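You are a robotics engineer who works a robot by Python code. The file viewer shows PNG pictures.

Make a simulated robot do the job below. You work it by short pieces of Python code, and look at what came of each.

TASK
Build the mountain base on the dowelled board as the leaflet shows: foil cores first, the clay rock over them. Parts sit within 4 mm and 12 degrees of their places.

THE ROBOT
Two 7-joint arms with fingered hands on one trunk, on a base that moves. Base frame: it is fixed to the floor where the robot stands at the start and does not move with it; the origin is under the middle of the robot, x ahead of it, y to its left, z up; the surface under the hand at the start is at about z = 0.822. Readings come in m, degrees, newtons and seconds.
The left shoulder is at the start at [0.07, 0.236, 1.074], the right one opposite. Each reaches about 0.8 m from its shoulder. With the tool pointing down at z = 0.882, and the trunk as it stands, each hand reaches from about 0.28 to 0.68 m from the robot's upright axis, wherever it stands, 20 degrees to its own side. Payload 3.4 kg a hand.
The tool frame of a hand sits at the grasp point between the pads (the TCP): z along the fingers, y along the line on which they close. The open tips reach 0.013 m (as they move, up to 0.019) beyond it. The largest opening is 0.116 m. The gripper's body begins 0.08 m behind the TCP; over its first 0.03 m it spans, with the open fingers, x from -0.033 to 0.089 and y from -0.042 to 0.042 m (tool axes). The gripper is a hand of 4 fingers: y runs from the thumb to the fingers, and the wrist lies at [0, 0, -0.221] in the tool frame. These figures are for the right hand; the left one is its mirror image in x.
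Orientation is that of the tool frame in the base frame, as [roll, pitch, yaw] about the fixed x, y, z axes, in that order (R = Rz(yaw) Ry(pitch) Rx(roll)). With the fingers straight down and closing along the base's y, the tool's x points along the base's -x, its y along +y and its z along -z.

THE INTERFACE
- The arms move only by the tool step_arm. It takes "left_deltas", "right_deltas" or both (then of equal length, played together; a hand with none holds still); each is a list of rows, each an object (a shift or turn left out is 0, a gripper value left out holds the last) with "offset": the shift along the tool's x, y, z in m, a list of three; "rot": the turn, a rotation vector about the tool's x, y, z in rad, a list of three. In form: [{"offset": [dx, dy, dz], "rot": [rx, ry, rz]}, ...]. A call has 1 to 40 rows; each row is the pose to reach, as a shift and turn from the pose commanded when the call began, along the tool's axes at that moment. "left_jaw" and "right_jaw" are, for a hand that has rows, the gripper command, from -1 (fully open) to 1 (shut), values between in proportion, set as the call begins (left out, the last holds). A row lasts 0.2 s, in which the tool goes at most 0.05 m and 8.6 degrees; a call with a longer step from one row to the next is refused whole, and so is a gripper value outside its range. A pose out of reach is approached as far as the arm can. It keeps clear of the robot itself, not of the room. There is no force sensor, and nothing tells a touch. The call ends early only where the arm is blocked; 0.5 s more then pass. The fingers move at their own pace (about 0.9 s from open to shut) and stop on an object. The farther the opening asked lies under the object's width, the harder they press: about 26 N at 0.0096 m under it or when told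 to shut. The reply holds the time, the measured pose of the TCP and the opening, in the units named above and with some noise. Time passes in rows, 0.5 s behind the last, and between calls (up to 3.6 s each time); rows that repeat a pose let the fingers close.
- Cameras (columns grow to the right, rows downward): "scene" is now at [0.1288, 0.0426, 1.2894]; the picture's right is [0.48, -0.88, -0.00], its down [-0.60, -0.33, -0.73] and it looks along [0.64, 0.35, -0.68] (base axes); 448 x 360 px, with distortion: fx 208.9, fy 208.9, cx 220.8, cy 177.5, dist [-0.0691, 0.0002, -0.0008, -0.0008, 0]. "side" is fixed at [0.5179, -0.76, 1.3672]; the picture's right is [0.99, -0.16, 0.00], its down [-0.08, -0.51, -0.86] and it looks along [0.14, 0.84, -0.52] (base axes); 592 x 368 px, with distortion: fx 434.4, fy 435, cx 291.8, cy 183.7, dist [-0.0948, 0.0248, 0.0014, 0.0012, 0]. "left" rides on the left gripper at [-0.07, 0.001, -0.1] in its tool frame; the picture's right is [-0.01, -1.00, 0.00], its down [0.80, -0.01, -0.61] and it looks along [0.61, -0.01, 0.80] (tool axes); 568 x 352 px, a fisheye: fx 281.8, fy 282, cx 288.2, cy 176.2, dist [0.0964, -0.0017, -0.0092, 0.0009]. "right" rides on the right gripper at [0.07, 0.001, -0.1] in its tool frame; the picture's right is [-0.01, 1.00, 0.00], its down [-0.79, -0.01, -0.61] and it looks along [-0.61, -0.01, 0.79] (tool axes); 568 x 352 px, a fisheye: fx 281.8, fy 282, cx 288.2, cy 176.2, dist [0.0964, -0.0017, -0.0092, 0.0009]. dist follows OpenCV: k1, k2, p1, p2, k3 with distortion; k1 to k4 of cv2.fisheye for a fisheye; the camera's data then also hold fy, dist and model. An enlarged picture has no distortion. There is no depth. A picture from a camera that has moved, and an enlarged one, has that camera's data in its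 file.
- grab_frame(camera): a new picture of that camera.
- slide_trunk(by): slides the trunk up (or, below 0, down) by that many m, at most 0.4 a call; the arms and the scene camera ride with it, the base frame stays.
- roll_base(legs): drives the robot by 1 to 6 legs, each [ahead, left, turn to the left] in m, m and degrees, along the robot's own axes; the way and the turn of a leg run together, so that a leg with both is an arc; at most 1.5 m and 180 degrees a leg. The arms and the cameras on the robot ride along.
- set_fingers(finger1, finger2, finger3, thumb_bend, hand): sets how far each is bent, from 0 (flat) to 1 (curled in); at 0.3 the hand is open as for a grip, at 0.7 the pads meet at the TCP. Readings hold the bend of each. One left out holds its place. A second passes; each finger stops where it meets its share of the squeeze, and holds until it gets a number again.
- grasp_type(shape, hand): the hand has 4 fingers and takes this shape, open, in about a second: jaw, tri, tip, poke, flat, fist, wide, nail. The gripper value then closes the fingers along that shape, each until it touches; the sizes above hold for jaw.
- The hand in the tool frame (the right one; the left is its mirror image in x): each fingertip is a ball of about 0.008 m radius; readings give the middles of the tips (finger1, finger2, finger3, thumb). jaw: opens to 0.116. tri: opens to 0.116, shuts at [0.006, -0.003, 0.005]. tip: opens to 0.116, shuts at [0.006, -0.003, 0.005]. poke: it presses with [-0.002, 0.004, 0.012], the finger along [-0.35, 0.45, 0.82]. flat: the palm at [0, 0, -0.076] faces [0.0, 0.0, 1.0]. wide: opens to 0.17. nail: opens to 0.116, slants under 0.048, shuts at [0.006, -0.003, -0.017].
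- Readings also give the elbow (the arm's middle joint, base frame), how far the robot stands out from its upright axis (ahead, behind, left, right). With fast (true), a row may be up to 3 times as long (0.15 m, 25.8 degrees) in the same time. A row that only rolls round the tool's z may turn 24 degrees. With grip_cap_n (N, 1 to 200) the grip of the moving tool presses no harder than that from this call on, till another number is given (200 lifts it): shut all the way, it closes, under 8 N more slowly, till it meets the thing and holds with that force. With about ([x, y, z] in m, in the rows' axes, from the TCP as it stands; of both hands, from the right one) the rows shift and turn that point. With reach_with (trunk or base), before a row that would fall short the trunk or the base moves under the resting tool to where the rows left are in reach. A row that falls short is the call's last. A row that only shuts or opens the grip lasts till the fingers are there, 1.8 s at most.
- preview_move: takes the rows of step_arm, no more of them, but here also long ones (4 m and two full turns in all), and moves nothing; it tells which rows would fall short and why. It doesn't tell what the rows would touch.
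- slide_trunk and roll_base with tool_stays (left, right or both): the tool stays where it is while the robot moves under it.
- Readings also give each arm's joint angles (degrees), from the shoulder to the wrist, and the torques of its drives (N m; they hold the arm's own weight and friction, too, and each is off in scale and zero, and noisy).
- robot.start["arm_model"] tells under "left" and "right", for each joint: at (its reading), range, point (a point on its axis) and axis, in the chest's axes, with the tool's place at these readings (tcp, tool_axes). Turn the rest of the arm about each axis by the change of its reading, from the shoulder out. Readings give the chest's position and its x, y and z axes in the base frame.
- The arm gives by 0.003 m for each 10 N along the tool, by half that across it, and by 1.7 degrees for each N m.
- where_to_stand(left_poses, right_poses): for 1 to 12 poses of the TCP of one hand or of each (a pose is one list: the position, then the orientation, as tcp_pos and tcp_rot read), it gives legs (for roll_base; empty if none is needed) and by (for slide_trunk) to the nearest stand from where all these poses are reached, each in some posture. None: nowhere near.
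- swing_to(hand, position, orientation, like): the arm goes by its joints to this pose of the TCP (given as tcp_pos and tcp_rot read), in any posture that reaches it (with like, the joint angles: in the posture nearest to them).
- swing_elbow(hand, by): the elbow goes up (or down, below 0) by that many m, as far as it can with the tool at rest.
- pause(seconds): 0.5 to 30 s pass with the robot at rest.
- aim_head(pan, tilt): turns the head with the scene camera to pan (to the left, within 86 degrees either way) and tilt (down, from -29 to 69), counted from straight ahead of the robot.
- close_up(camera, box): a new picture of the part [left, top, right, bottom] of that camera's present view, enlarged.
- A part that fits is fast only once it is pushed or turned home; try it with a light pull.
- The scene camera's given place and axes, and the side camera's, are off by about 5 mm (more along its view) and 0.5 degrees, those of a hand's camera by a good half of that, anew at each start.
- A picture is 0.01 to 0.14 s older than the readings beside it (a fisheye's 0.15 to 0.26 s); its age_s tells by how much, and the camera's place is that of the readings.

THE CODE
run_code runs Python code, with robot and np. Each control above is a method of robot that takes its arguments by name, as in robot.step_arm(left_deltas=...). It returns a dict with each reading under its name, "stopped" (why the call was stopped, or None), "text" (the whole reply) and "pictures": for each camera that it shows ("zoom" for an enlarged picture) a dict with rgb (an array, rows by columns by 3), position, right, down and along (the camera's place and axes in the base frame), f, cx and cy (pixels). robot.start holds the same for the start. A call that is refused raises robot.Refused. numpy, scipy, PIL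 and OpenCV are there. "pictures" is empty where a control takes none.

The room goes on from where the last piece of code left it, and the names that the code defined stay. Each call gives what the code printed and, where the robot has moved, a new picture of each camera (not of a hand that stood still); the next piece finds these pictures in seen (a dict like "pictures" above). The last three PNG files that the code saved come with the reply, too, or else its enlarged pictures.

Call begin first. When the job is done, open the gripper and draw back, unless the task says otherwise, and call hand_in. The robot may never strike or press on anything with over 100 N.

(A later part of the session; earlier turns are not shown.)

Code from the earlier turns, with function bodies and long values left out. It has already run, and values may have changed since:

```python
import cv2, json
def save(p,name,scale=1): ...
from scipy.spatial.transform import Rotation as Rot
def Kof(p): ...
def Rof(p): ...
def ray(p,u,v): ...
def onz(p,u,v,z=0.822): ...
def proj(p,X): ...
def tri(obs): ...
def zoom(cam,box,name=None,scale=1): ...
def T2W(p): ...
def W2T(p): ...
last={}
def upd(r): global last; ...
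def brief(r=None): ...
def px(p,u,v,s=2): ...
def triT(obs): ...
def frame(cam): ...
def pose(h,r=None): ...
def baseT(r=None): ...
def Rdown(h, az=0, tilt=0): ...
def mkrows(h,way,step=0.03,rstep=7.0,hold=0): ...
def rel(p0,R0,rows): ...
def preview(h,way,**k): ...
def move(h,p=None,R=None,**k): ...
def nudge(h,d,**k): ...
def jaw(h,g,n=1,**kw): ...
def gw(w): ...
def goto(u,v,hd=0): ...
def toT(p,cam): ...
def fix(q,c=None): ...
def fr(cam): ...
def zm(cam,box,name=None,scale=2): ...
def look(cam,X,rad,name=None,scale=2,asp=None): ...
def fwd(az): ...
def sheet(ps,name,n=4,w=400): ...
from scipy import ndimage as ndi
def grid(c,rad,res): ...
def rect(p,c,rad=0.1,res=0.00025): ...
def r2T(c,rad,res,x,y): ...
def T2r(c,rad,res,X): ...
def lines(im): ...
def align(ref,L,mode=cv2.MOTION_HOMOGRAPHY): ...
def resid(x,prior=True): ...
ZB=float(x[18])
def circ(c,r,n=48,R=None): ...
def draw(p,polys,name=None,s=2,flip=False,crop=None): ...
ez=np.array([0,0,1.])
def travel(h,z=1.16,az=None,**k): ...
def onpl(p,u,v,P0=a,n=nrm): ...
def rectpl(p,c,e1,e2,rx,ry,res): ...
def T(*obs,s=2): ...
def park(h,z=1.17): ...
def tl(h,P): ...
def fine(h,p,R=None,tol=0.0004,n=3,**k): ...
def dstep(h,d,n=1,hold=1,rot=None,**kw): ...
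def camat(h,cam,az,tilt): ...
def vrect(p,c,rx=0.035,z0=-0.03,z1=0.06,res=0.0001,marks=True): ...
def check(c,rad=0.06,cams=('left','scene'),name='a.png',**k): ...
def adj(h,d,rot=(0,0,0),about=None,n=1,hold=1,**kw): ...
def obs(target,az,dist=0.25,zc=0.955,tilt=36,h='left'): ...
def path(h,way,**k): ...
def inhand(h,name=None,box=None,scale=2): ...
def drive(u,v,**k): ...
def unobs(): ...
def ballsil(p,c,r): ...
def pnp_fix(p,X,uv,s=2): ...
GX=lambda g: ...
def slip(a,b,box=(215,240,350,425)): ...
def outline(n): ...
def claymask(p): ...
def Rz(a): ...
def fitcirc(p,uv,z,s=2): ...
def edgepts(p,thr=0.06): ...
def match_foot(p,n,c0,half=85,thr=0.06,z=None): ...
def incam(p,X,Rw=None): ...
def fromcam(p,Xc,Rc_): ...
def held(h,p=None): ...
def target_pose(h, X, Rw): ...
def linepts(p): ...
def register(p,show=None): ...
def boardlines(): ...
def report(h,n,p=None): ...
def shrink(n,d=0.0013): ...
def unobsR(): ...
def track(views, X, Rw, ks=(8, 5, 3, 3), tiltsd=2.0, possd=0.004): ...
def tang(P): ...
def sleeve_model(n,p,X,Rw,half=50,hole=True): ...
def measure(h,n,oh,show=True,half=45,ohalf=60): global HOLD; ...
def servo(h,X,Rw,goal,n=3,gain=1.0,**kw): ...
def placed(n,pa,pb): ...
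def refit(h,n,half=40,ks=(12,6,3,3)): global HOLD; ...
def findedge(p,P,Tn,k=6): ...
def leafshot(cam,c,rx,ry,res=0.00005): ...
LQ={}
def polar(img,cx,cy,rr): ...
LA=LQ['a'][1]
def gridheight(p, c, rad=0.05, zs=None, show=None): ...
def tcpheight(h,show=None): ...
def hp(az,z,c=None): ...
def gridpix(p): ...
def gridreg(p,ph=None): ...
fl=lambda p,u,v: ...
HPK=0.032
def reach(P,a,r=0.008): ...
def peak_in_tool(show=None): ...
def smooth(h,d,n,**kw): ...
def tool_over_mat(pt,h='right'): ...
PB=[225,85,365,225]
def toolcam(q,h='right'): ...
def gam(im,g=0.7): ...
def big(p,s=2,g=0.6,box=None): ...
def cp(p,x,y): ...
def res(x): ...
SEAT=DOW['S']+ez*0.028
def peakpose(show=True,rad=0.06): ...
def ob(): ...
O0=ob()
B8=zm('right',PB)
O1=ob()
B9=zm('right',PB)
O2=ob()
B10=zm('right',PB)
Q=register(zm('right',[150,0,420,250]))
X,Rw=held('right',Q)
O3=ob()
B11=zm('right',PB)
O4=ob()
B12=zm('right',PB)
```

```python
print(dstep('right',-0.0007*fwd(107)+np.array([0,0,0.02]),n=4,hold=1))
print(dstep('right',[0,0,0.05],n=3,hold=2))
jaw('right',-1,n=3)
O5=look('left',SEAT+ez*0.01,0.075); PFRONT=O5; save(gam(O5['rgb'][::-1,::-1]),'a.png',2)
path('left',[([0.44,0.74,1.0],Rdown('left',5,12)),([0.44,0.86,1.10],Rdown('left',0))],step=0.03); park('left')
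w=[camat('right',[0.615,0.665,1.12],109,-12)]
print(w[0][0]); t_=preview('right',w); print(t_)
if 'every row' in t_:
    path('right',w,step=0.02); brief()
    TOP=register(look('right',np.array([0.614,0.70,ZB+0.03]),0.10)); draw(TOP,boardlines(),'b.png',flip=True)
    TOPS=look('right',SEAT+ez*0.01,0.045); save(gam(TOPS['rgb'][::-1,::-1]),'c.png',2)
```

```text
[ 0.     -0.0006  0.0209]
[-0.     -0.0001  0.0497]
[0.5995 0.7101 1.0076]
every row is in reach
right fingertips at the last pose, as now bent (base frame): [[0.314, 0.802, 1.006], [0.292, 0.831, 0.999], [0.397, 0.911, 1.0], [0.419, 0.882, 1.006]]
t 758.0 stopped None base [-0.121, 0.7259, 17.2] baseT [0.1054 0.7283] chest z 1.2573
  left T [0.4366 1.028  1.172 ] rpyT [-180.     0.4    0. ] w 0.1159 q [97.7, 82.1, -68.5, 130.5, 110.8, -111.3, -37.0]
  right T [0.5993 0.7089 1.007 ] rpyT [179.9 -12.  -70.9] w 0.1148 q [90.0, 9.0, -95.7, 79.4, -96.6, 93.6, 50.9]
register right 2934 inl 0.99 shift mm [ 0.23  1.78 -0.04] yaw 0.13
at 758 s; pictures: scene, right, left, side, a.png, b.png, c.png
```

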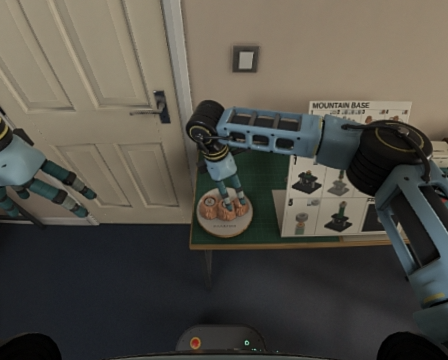

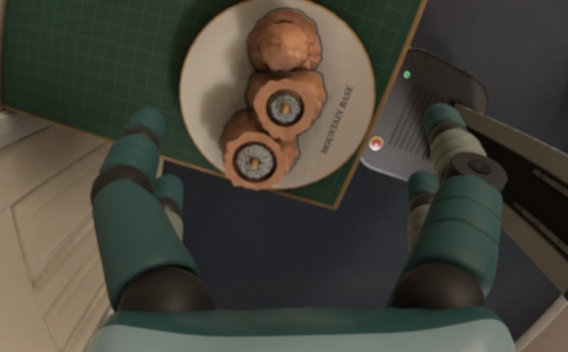

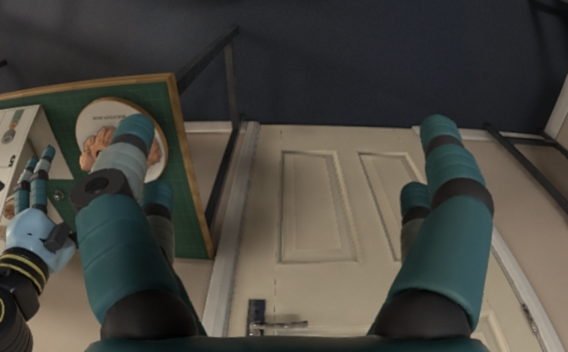

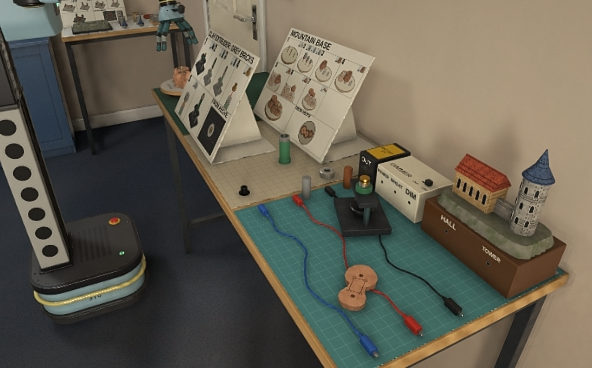

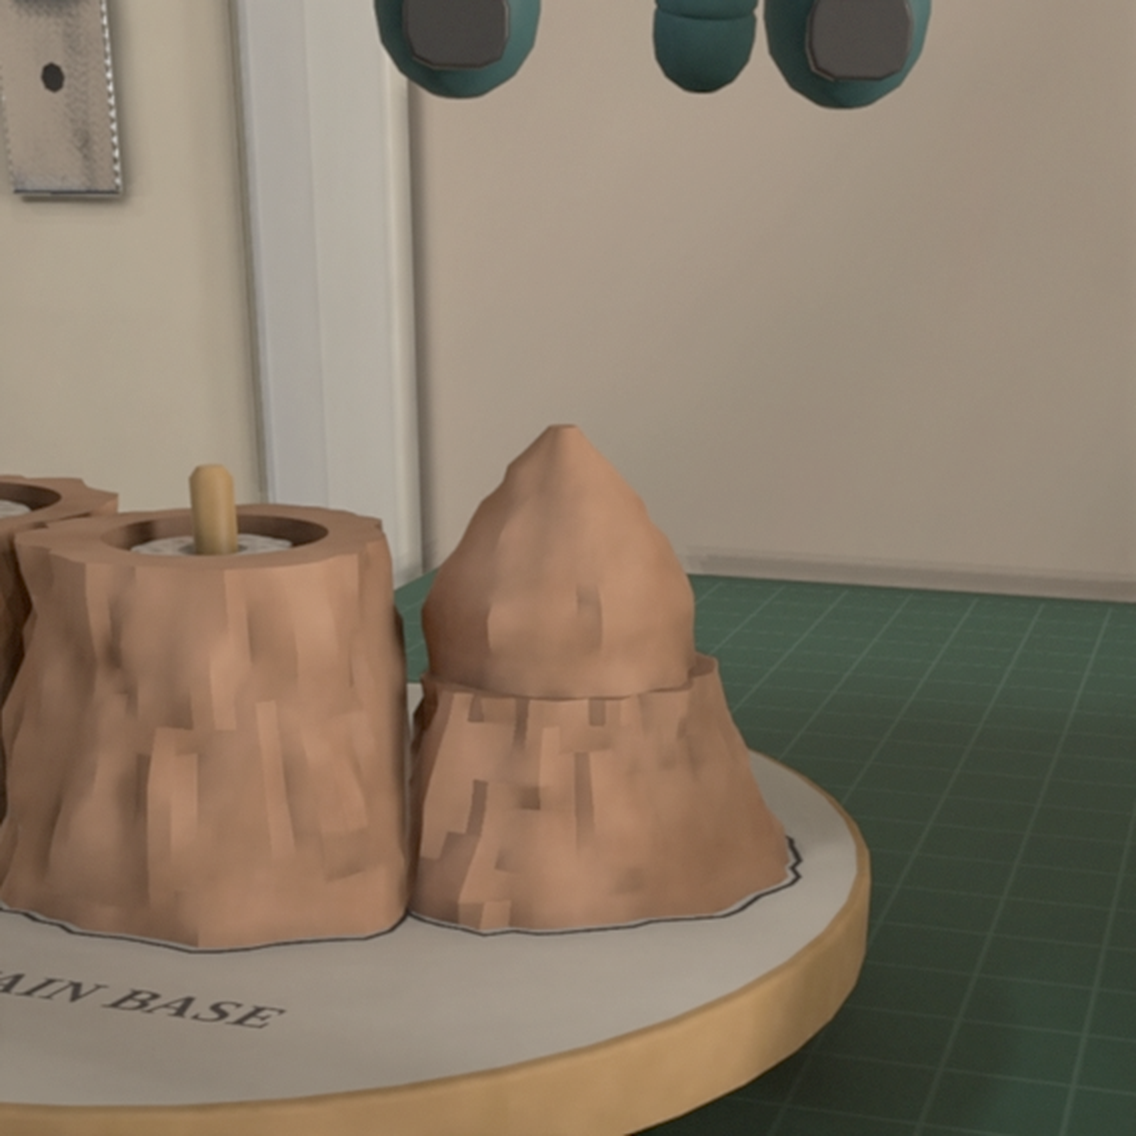

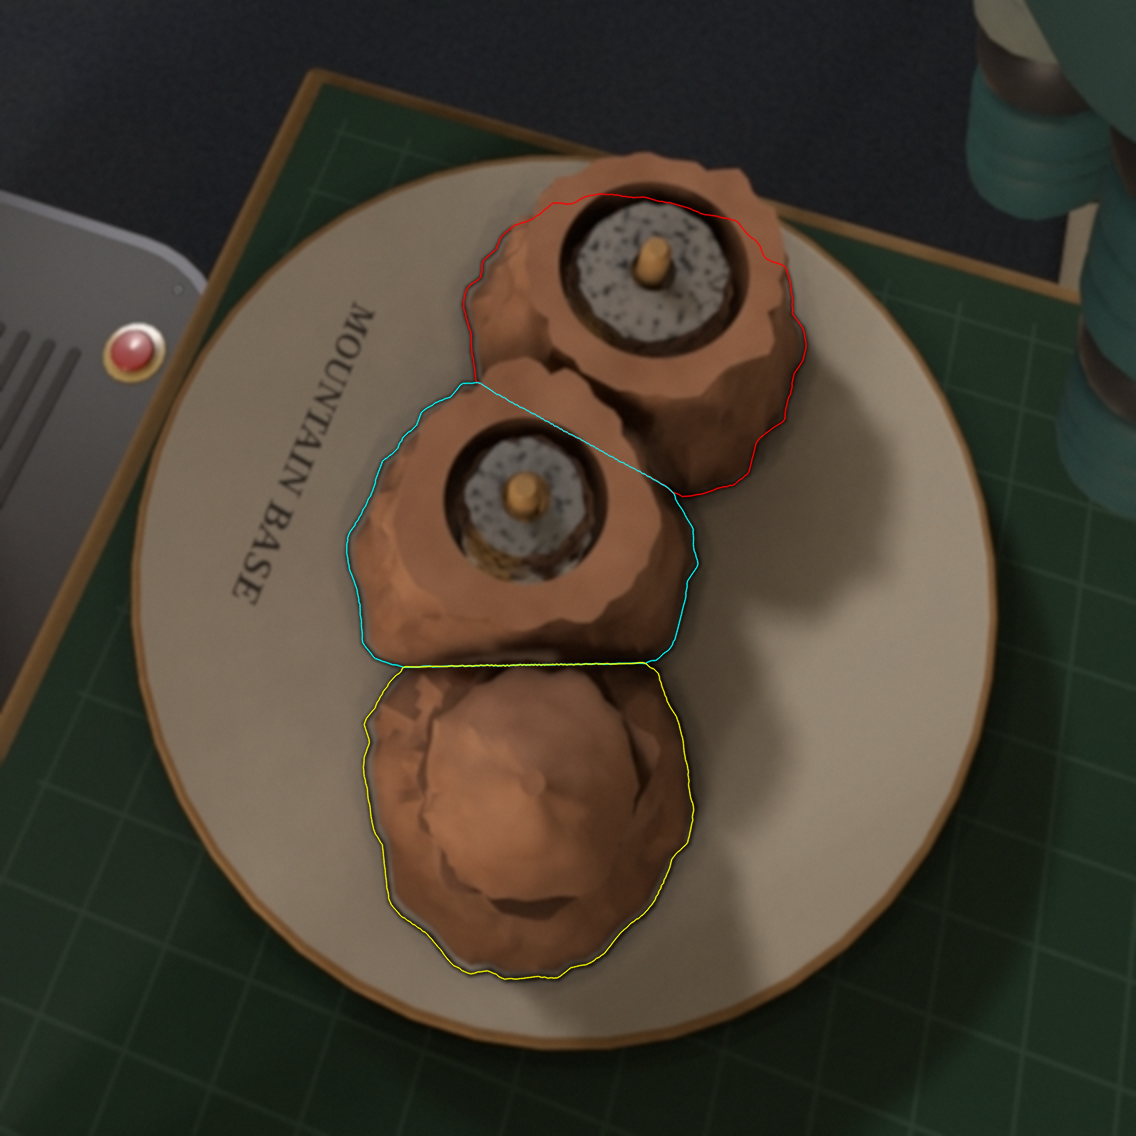

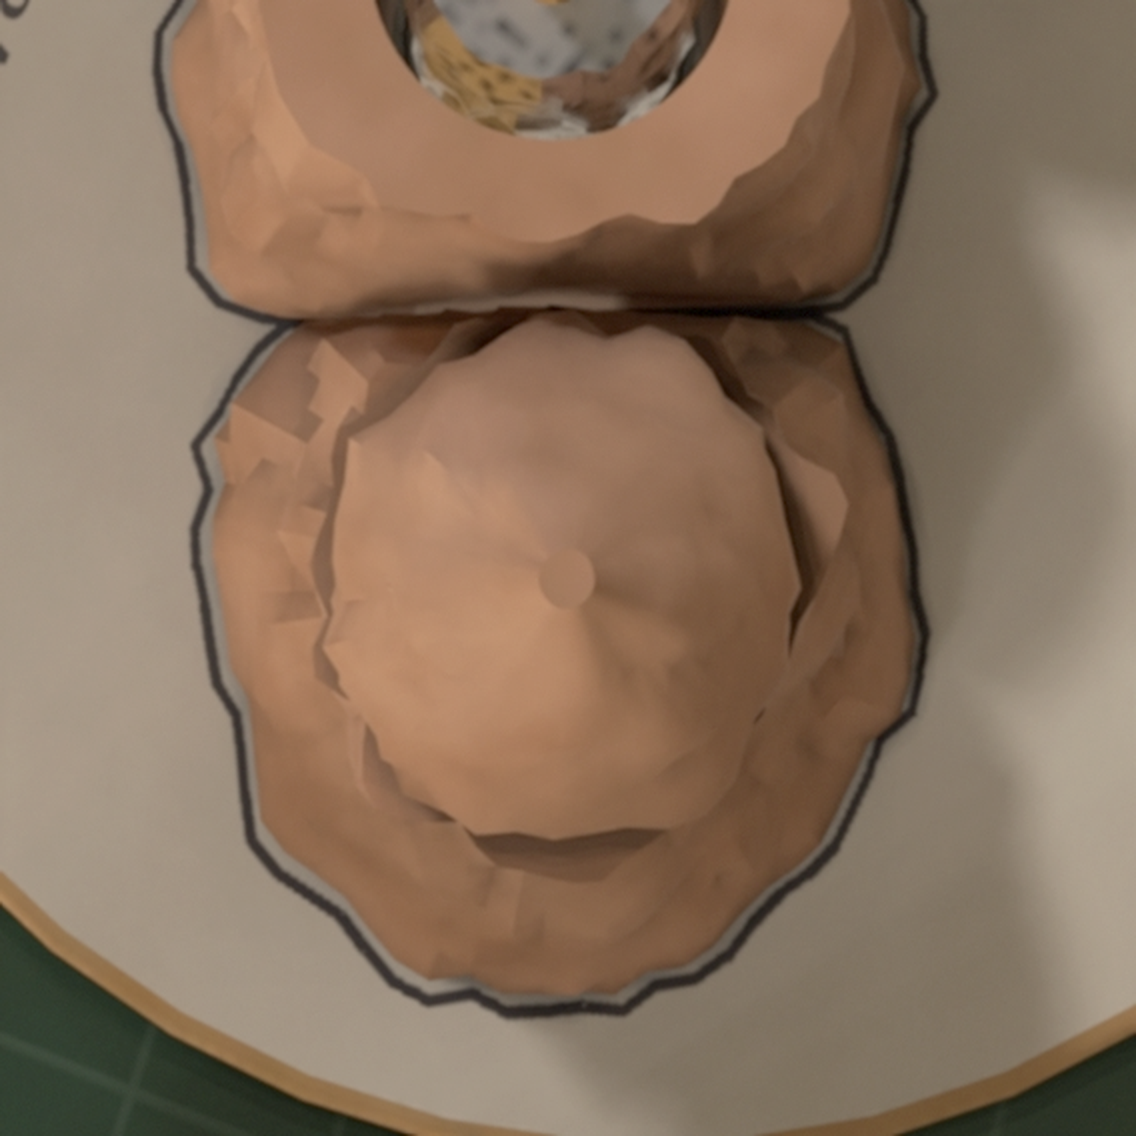

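```python
print(LA.shape,LA.dtype,[type(x) for x in LQ['a']],[getattr(x,'shape',None) for x in LQ['a']],[getattr(x,'shape',None) for x in LQ['aw']])
Qs=dict(TOPS); 
Qs=register(TOPS)
mine=gam(rect(Qs,SEAT+ez*0.008,0.04,0.0001))
save(mine,'a.png'); save(LA if LA.dtype==np.uint8 else np.clip(LA,0,255).astype(np.uint8),'b.png')
x=[a for a in LQ['a'] if isinstance(a,np.ndarray) and a.ndim==3]
if x: save(x[0],'c.png')
```

```text
(1000, 1000, 3) uint8 [<class 'dict'>, <class 'numpy.ndarray'>] [None, (1000, 1000, 3)] [None, (1000, 1000, 3)]
register right 355 inl 1.0 shift mm [ 0.27  1.98 -0.03] yaw 0.01
at 758 s; pictures: a.png, b.png, c.png
```

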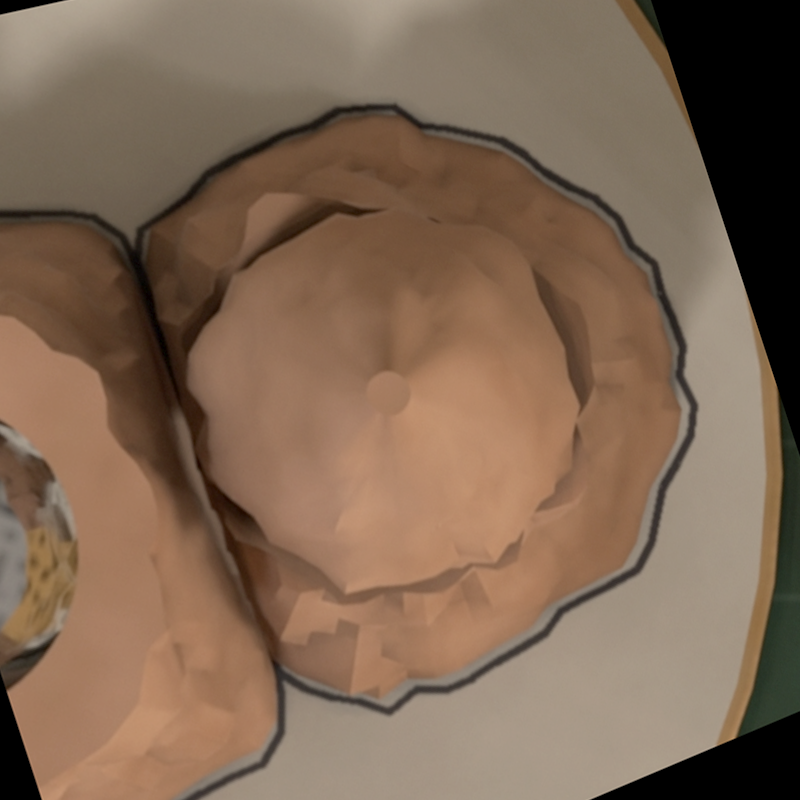

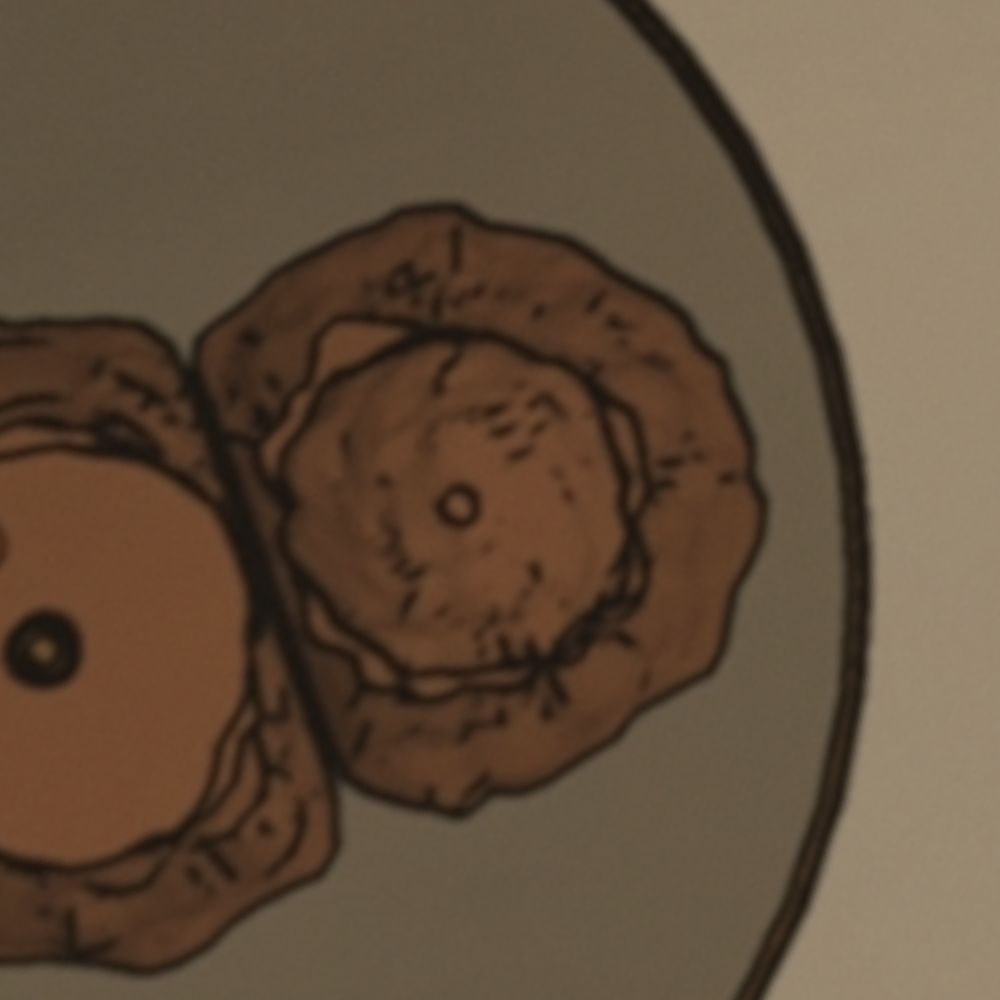

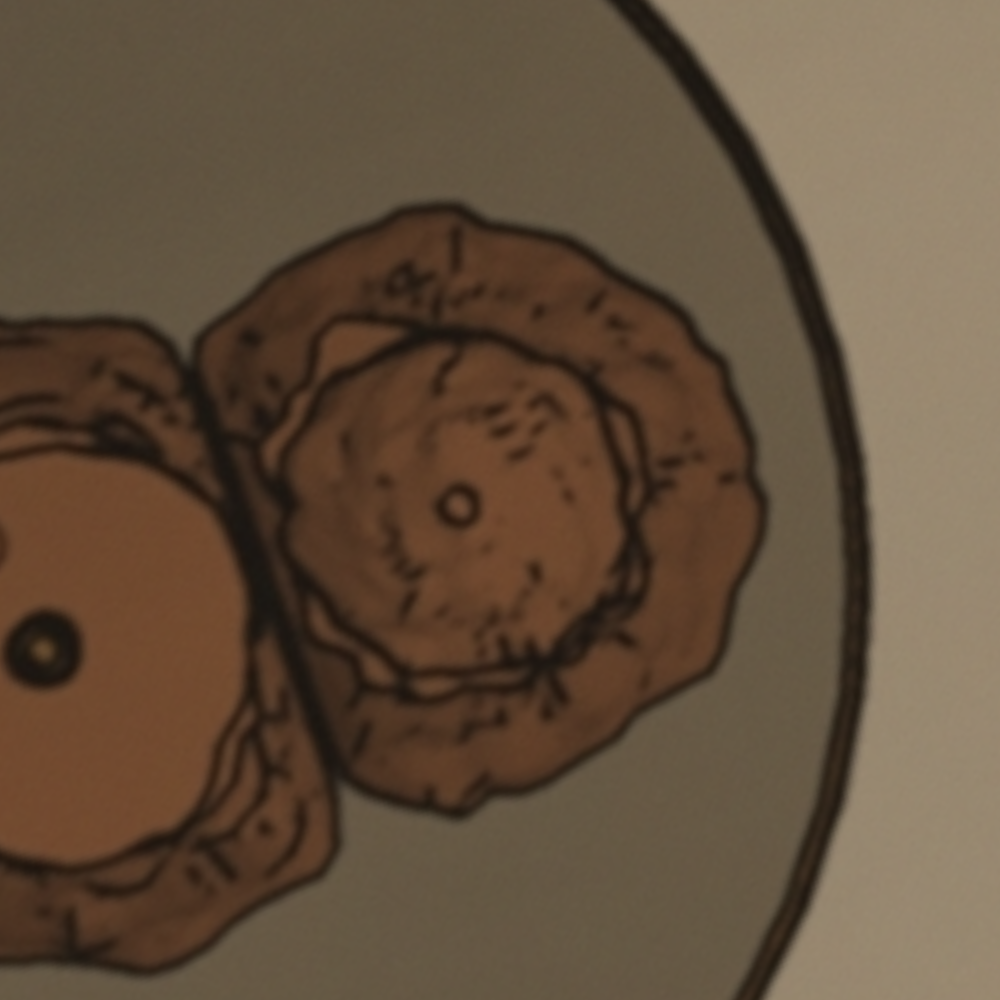

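```python
def ridge_fit(img,P2,init,dark=True,free='sim'):
    # fit 2D points (x right,y up, mm) to dark lines in img by an affine map; returns params
    g=cv2.GaussianBlur(img.astype(np.float32).mean(2),(0,0),2.5); bg=cv2.GaussianBlur(g,(0,0),14); D=(g-bg)/bg
    def mp(x,P=P2):
        c,s=np.cos(np.radians(x[2])),np.sin(np.radians(x[2])); q=P@np.array([[c,s],[-s,c]])
        return np.c_[x[0]+x[3]*q[:,0],x[1]-x[4]*q[:,1]]
    f=lambda x:ndi.map_coordinates(D,mp(x)[:,::-1].T,order=1).mean()
    from scipy.optimize import minimize
    out=[]
    for da in (-8,-4,0,4,8):
        x0=np.array(init,float); x0[2]+=da
        r=minimize(f,x0,method='Powell',options=dict(xtol=1e-2,ftol=1e-5,direc=np.diag([2,2,1,.1,.1]))); out.append((r.fun,r.x))
    out.sort(key=lambda a:a[0]); return out,mp
xy=lambda P:np.c_[-P[:,1],P[:,0]]*1000
So=shrink('S',0.001)[:-1]
o,mp=ridge_fit(LA,xy(So),[462,525,0,10,10]); print('S outline in leaflet',[(round(a,3),b.round(2)) for a,b in o[:3]])
im=LA.copy(); cv2.polylines(im,[(mp(o[0][1])*16).astype(np.int32)],True,(0,255,255),1,cv2.LINE_AA,4); aS=o[0][1][2]
# my peak's outline, from the new top view
g=cv2.GaussianBlur(mine.astype(np.float32).mean(2),(0,0),1.0)
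MP=np.array([(348,590),(300,562),(272,547),(250,512),(218,487),(202,455),(207,416),(190,392),(188,358),(204,326),(222,305),(231,273),(262,252),(298,230),(337,213),(357,215),(392,209),(430,219),(470,223),(503,232),(528,254),(538,292),(558,335),(570,375),(578,414),(572,447),(558,478),(536,508),(520,538),(497,561),(470,565),(420,579),(385,586)],float)
t_=np.linspace(0,len(MP),330,endpoint=False); MPd=np.c_[[np.interp(t_,np.arange(len(MP)+1),np.r_[MP[:,i],MP[0,i]]) for i in (0,1)]].T
Pm=np.c_[MPd[:,0]-388,393-MPd[:,1]]*0.1
o2,mp2=ridge_fit(LA,Pm,[458,505,-3,9.2,9.0]); print('peak in leaflet',[(round(a,3),b.round(2)) for a,b in o2])
cv2.polylines(im,[(mp2(o2[0][1])*16).astype(np.int32)],True,(0,255,0),1,cv2.LINE_AA,4); save(im,'a.png')
m2=mine.copy(); cv2.polylines(m2,[(MPd*16).astype(np.int32)],True,(0,255,0),1,cv2.LINE_AA,4); save(m2,'b.png')
print('turn needed',o2[0][1][2]-aS)
```

```text
S outline in leaflet [(np.float32(-0.307), array([455.17, 505.63,   0.71,   9.18,   8.95])), (np.float32(-0.307), array([455.15, 505.64,   0.7 ,   9.18,   8.95])), (np.float32(-0.215), array([456.65, 519.72,   1.  ,   9.11,   9.49]))]
peak in leaflet [(np.float32(-0.287), array([460.4 , 501.54,  -5.31,   9.1 ,   8.96])), (np.float32(-0.287), array([460.4 , 501.53,  -5.31,   9.1 ,   8.96])), (np.float32(-0.287), array([460.39, 501.53,  -5.32,   9.1 ,   8.96])), (np.float32(-0.287), array([460.41, 501.52,  -5.31,   9.1 ,   8.96])), (np.float32(-0.287), array([460.41, 501.5 ,  -5.31,   9.1 ,   8.96]))]
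turn needed -6.019687618615385
at 758 s; pictures: a.png, b.png
```

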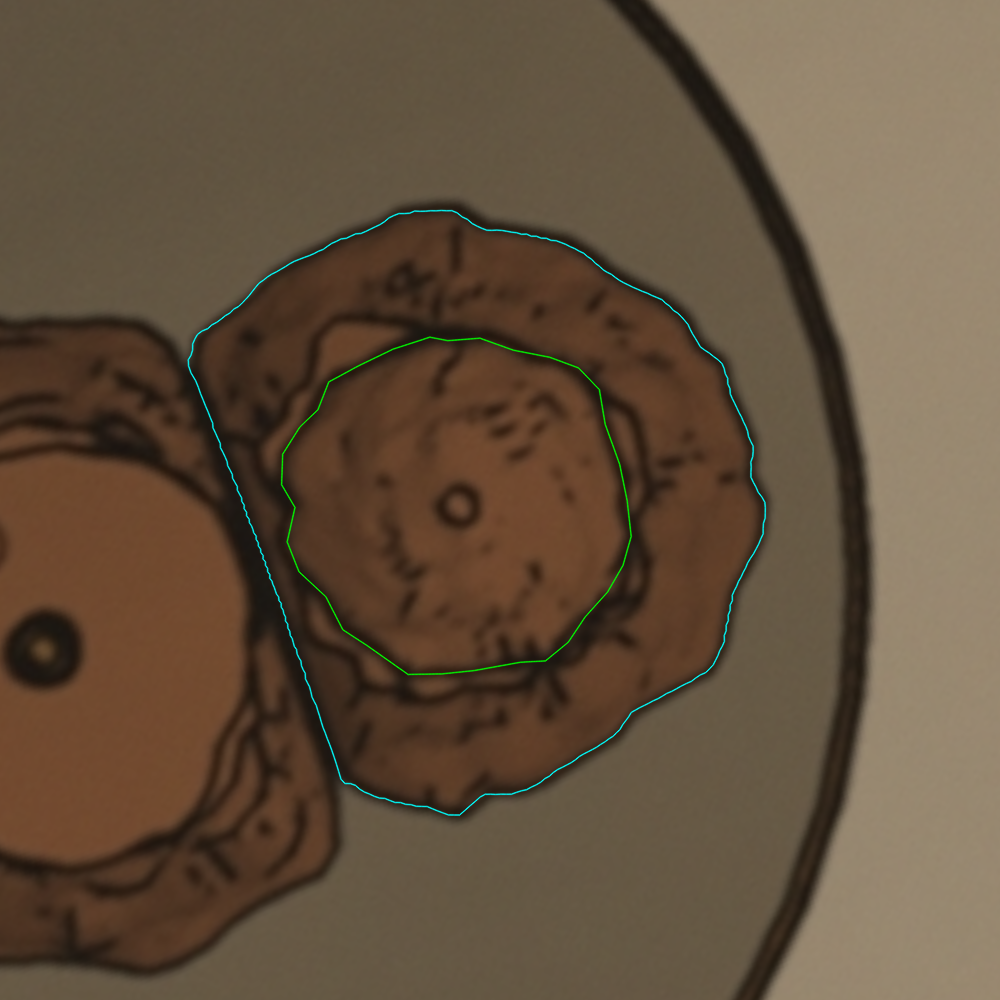

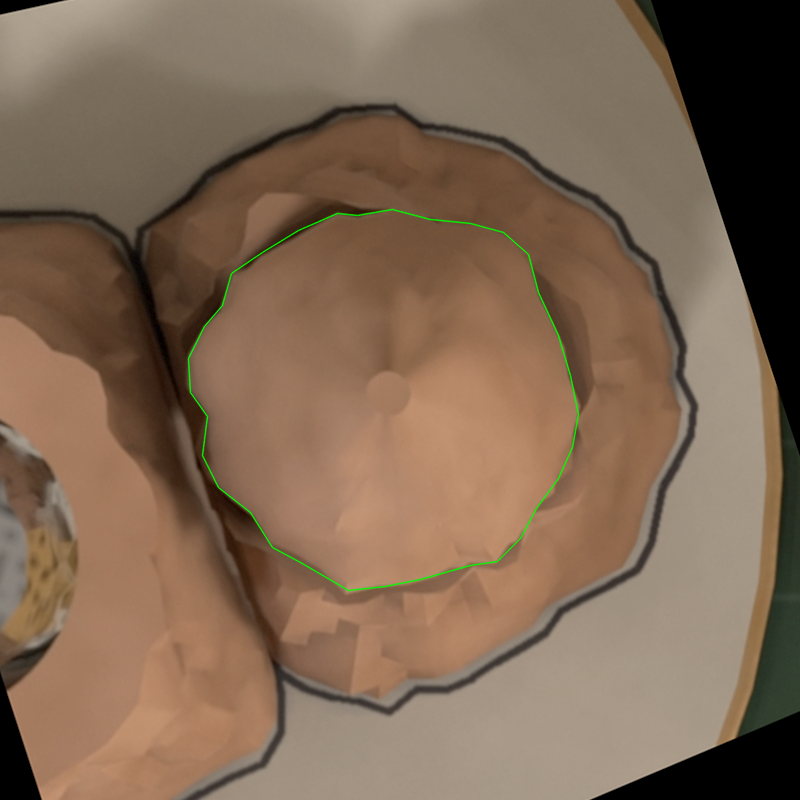

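```python
jaw('right',gw(0.047),n=3,grip_cap_n=14)
def hpS(az,dz): return np.r_[(SEAT-0.019*fwd(az))[:2],SEAT[2]+dz],Rdown('right',az)
path('right',[(hpS(107,0.11)[0]+[0,0.02,0],Rdown('right',107)),hpS(107,0.055)],step=0.015); brief(); print(last['right_fingertips'])
def camtool(h='right'):
    # mean camera place in the tool frame, from many pictures
    return None
def seat_in_tool(name=None):
    q=zm('right',[150,0,420,250]); Q=register(q)
    X,Rw=fromcam(q,*incam(Q,SEAT,np.eye(3))); p,R=pose('right'); t=R.T@(X-p)
    print('seat in tool',(t*1000).round(2),'cam in tool',(R.T@(q['position']-p)*1000).round(2))
    if name: draw(Q,boardlines()+[[SEAT+ez*HPK]],name,flip=True)
    return t
t=seat_in_tool('a.png')
A2=look('scene',np.array([0.63,0.6,0.98]),0.12,'b.png')
```

```text
t 762.1 stopped None base [-0.121, 0.7259, 17.2] baseT [0.1054 0.7283] chest z 1.2577
  left T [0.4368 1.0286 1.1723] rpyT [-180.     0.4    0. ] w 0.1159 q [97.7, 82.2, -68.5, 130.5, 110.8, -111.3, -37.1]
  right T [0.625  0.6454 0.9364] rpyT [179.8   0.  -72.8] w 0.0467 q [80.8, 23.0, -94.7, 79.0, -96.7, 80.4, 39.1]
[[0.019, 0.0312, 0.0039], [-0.019, 0.0313, 0.0041], [-0.0191, -0.0307, 0.0042], [0.018, -0.0323, 0.0034]]
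register right 1603 inl 0.95 shift mm [1.49 1.47 0.84] yaw 0.14
seat in tool [-17.46   0.33  56.81] cam in tool [  71.03   -2.61 -101.28]
at 762 s; pictures: scene, right, side, a.png, b.png
```

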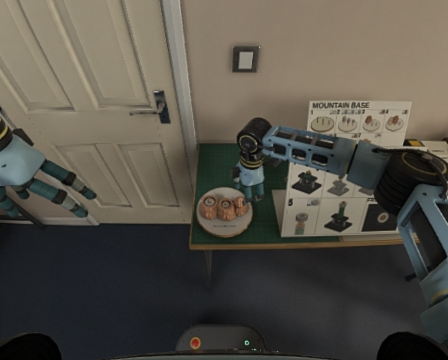

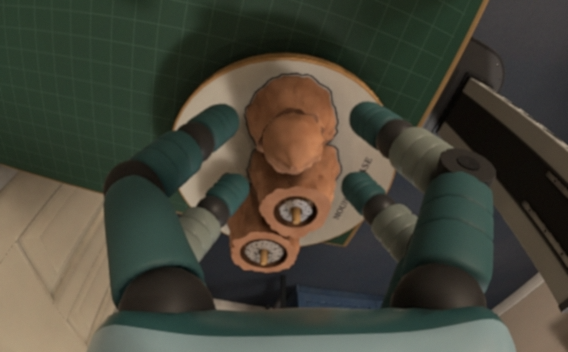

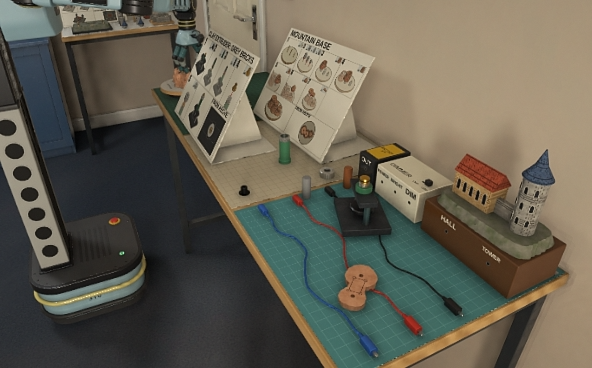

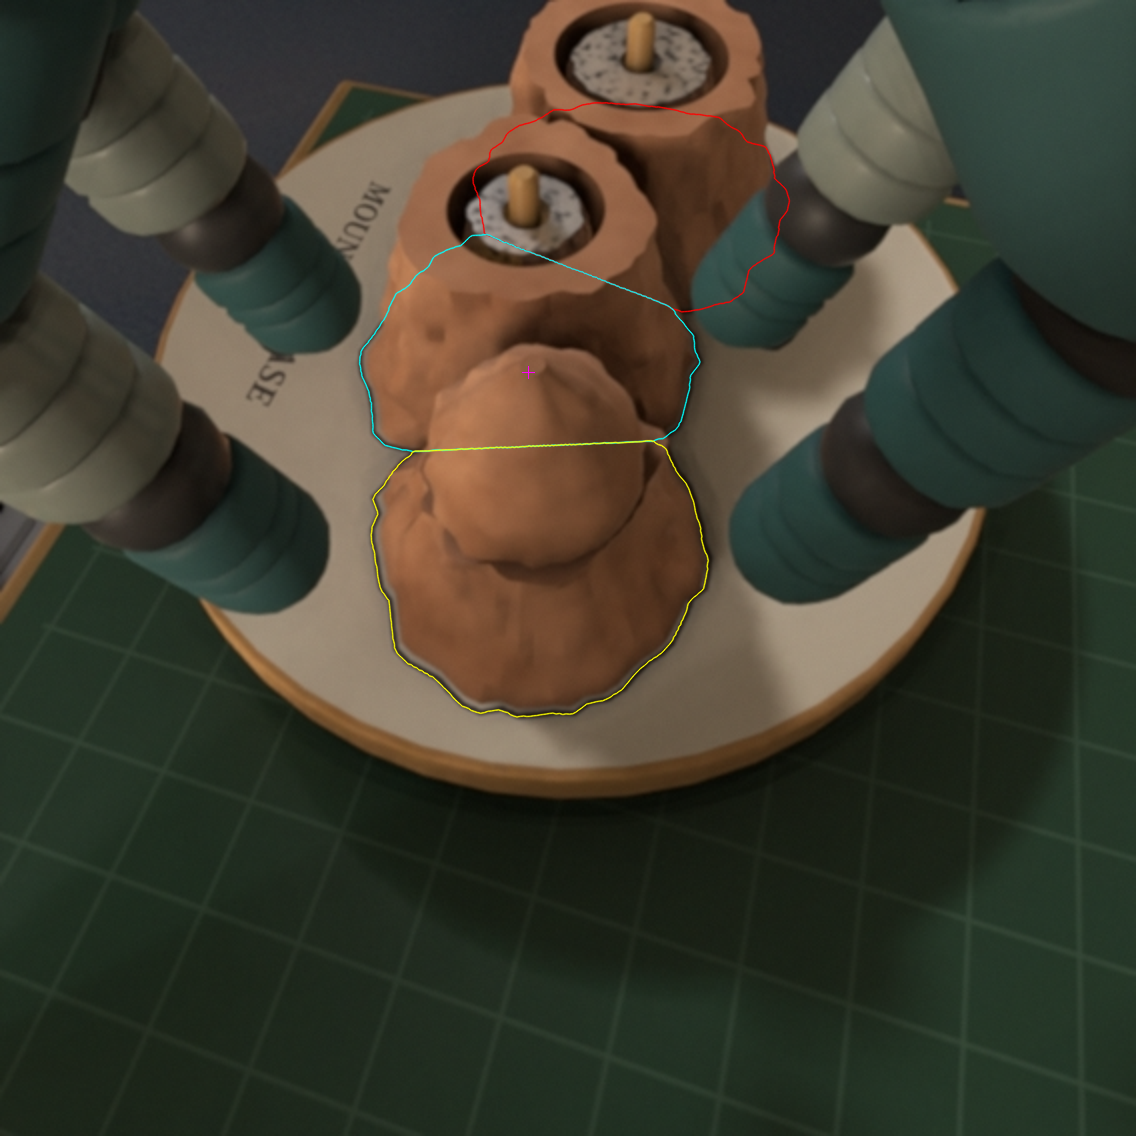

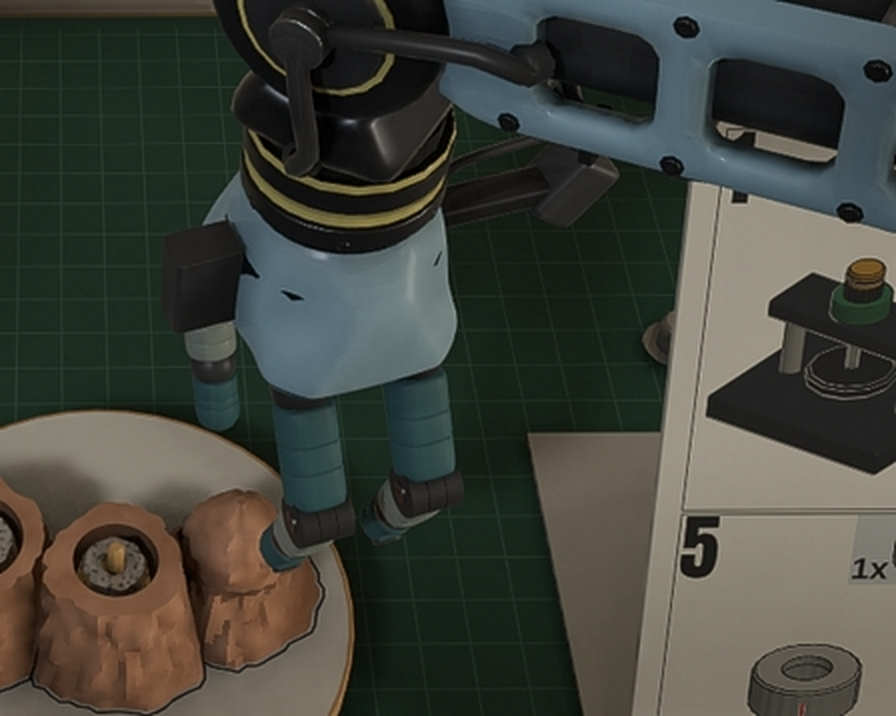

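```python
goal=np.array([-0.0183,0.0005,0.0178])
p,R=pose('right'); print(dstep('right',R@(t-goal-np.array([0,0,0.006])),n=6,hold=2))
t=seat_in_tool()
p,R=pose('right'); d=R@(t-goal); d[:2]*=0.6; print(dstep('right',d,n=3,hold=2))
t=seat_in_tool()
PB2=[230,115,370,255]
C0=zm('right',PB2); save(gam(C0['rgb'][::-1,::-1]),'a.png',2)
A2=look('scene',np.array([0.63,0.6,0.96]),0.12,'b.png')
```

```text
[ 0.0002 -0.0021 -0.0332]
register right 1505 inl 0.99 shift mm [-0.09 -1.13 -0.48] yaw 0.02
seat in tool [-21.48  -2.06  22.28] cam in tool [  69.32   -4.54 -100.6 ]
[ 0.0029  0.0024 -0.0059]
register right 1388 inl 0.99 shift mm [ 0.07 -0.78  0.19] yaw 0.04
seat in tool [-19.73   1.66  17.06] cam in tool [  69.45   -2.98 -100.98]
at 765 s; pictures: scene, right, side, a.png, b.png
```

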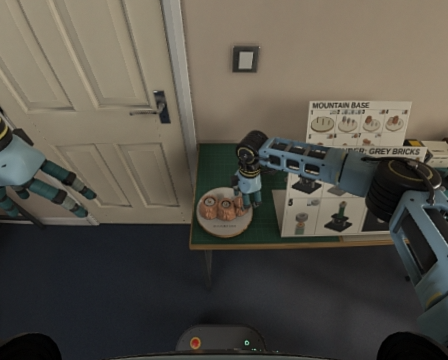

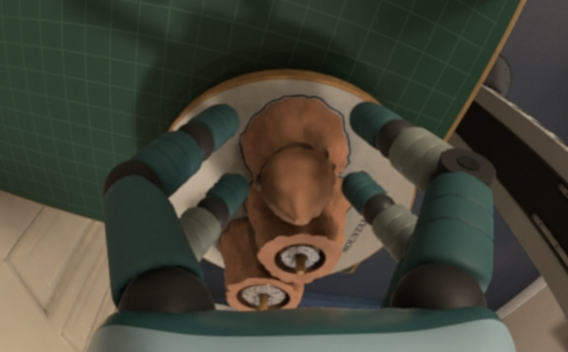

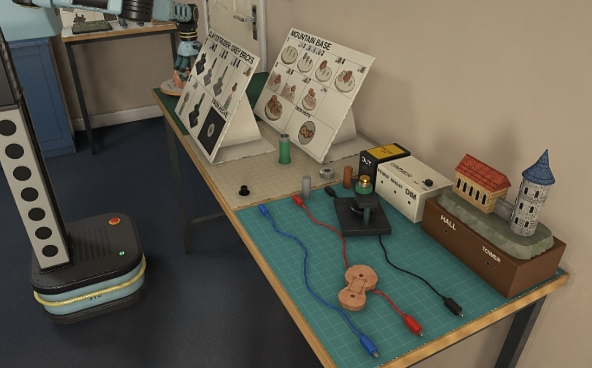

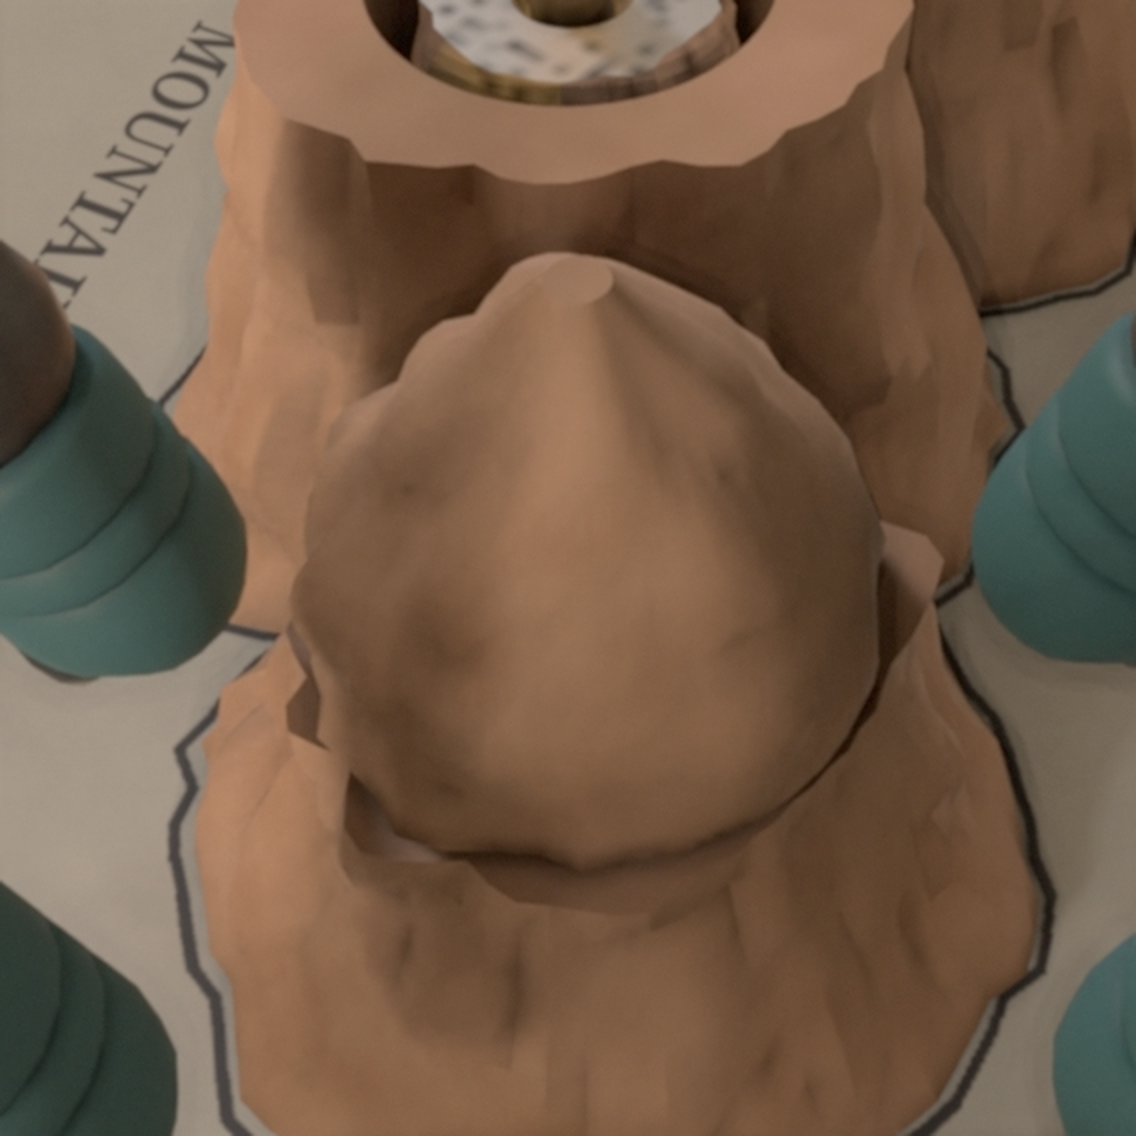

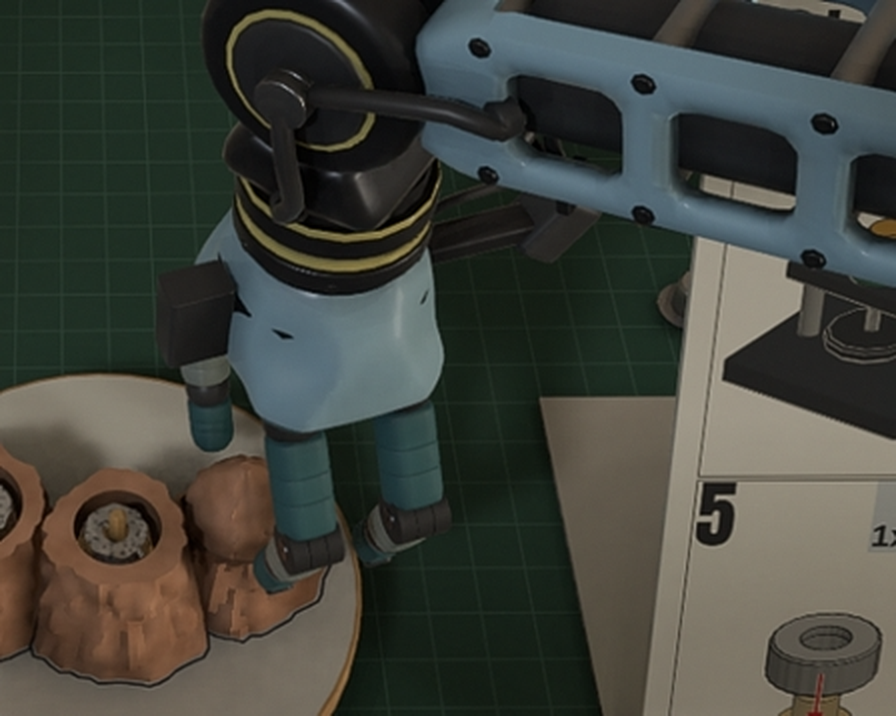

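```python
print(dstep('right',0.0016*fwd(107)+0.001*fwd(197),n=2,hold=2))
C0=zm('right',PB2)
upd(robot.set_fingers(finger2=0.59,finger3=0.59,hand='right')); print(last['right_bend'],last['right_fingertips'])
C1=zm('right',PB2)
save(gam(np.hstack([B['rgb'][::-1,::-1] for B in (C0,C1)])),'a.png')
```

```text
[-0.0025  0.0015  0.002 ]
[0.54, 0.59, 0.59, 0.54] [[0.019, 0.0312, 0.0039], [-0.0195, 0.0239, 0.0052], [-0.0188, -0.0249, 0.0054], [0.018, -0.0323, 0.0034]]
at 767 s; pictures: scene, side, a.png
```

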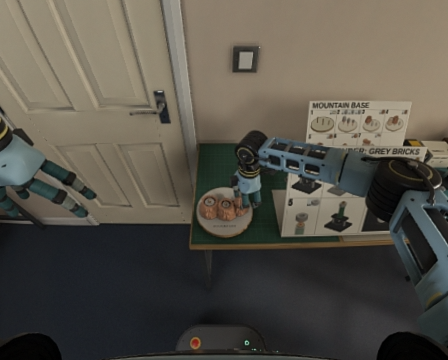

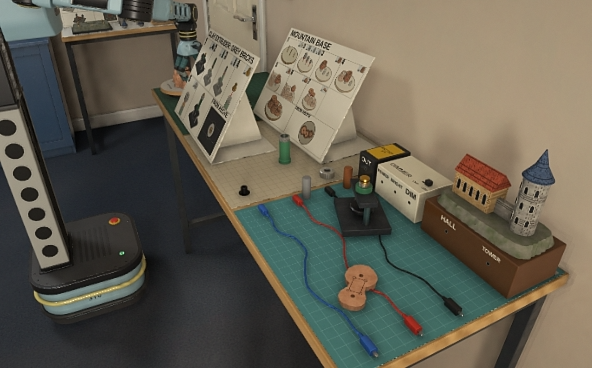

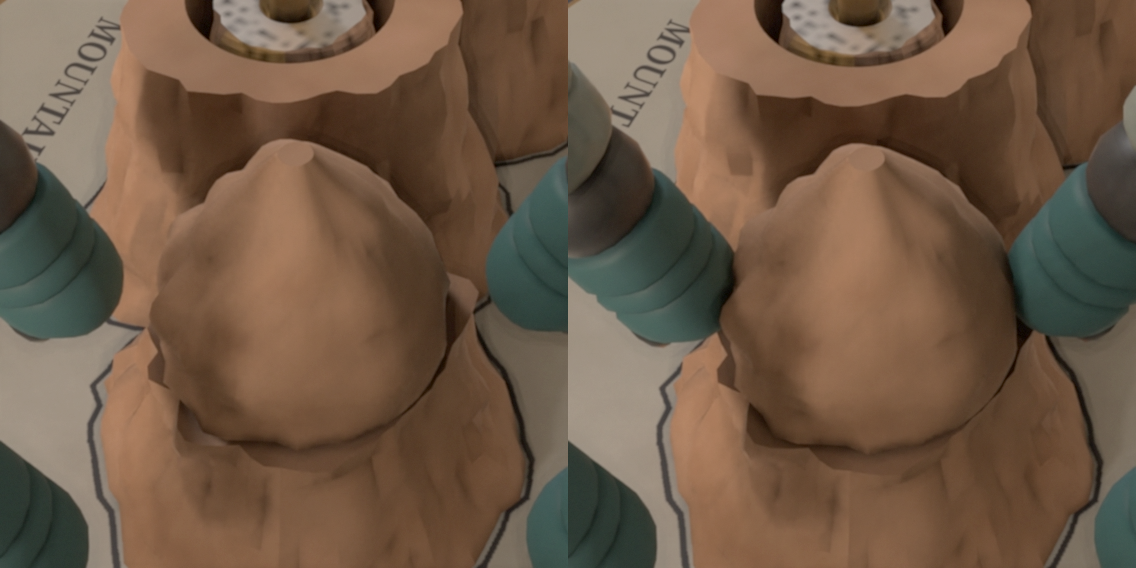

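```python
p,R=pose('right')
print(adj('right',[0,0,0],rot=[0,0,-6],about=R@np.array([-0.019,0,0]),n=5,hold=2))
C2=zm('right',PB2)
upd(robot.set_fingers(finger2=0.52,finger3=0.52,hand='right')); print(last['right_bend'],last['right_fingertips'])
C3=zm('right',PB2)
save(gam(np.hstack([B['rgb'][::-1,::-1] for B in (C1,C2,C3)])),'a.png')
dstep('right',[0,0,0.02],n=3,hold=0); dstep('right',[0,0,0.045],n=3,hold=1); jaw('right',-1,n=3)
path('right',[camat('right',[0.618,0.6633,1.12],109,-12)],step=0.02)
TOPS=register(look('right',SEAT+ez*0.01,0.045)); mine2=gam(rect(TOPS,SEAT+ez*0.008,0.04,0.0001))
m2=mine2.copy(); c,s=np.cos(np.radians(-6)),np.sin(np.radians(-6)); q_=Pm@np.array([[c,s],[-s,c]])
cv2.polylines(m2,[(np.c_[394+q_[:,0]*10,396-q_[:,1]*10]*16).astype(np.int32)],True,(0,255,0),1,cv2.LINE_AA,4)
save(np.hstack([mine2,m2]),'b.png')
```

```text
[-0.0009  0.0006 -0.0009]
[0.54, 0.52, 0.52, 0.54] [[0.019, 0.0312, 0.0039], [-0.0188, 0.0338, 0.0047], [-0.0185, -0.0336, 0.0052], [0.018, -0.0323, 0.0034]]
register right 359 inl 1.0 shift mm [0.01 1.85 0.07] yaw 0.01
at 774 s; pictures: scene, right, side, a.png, b.png
```

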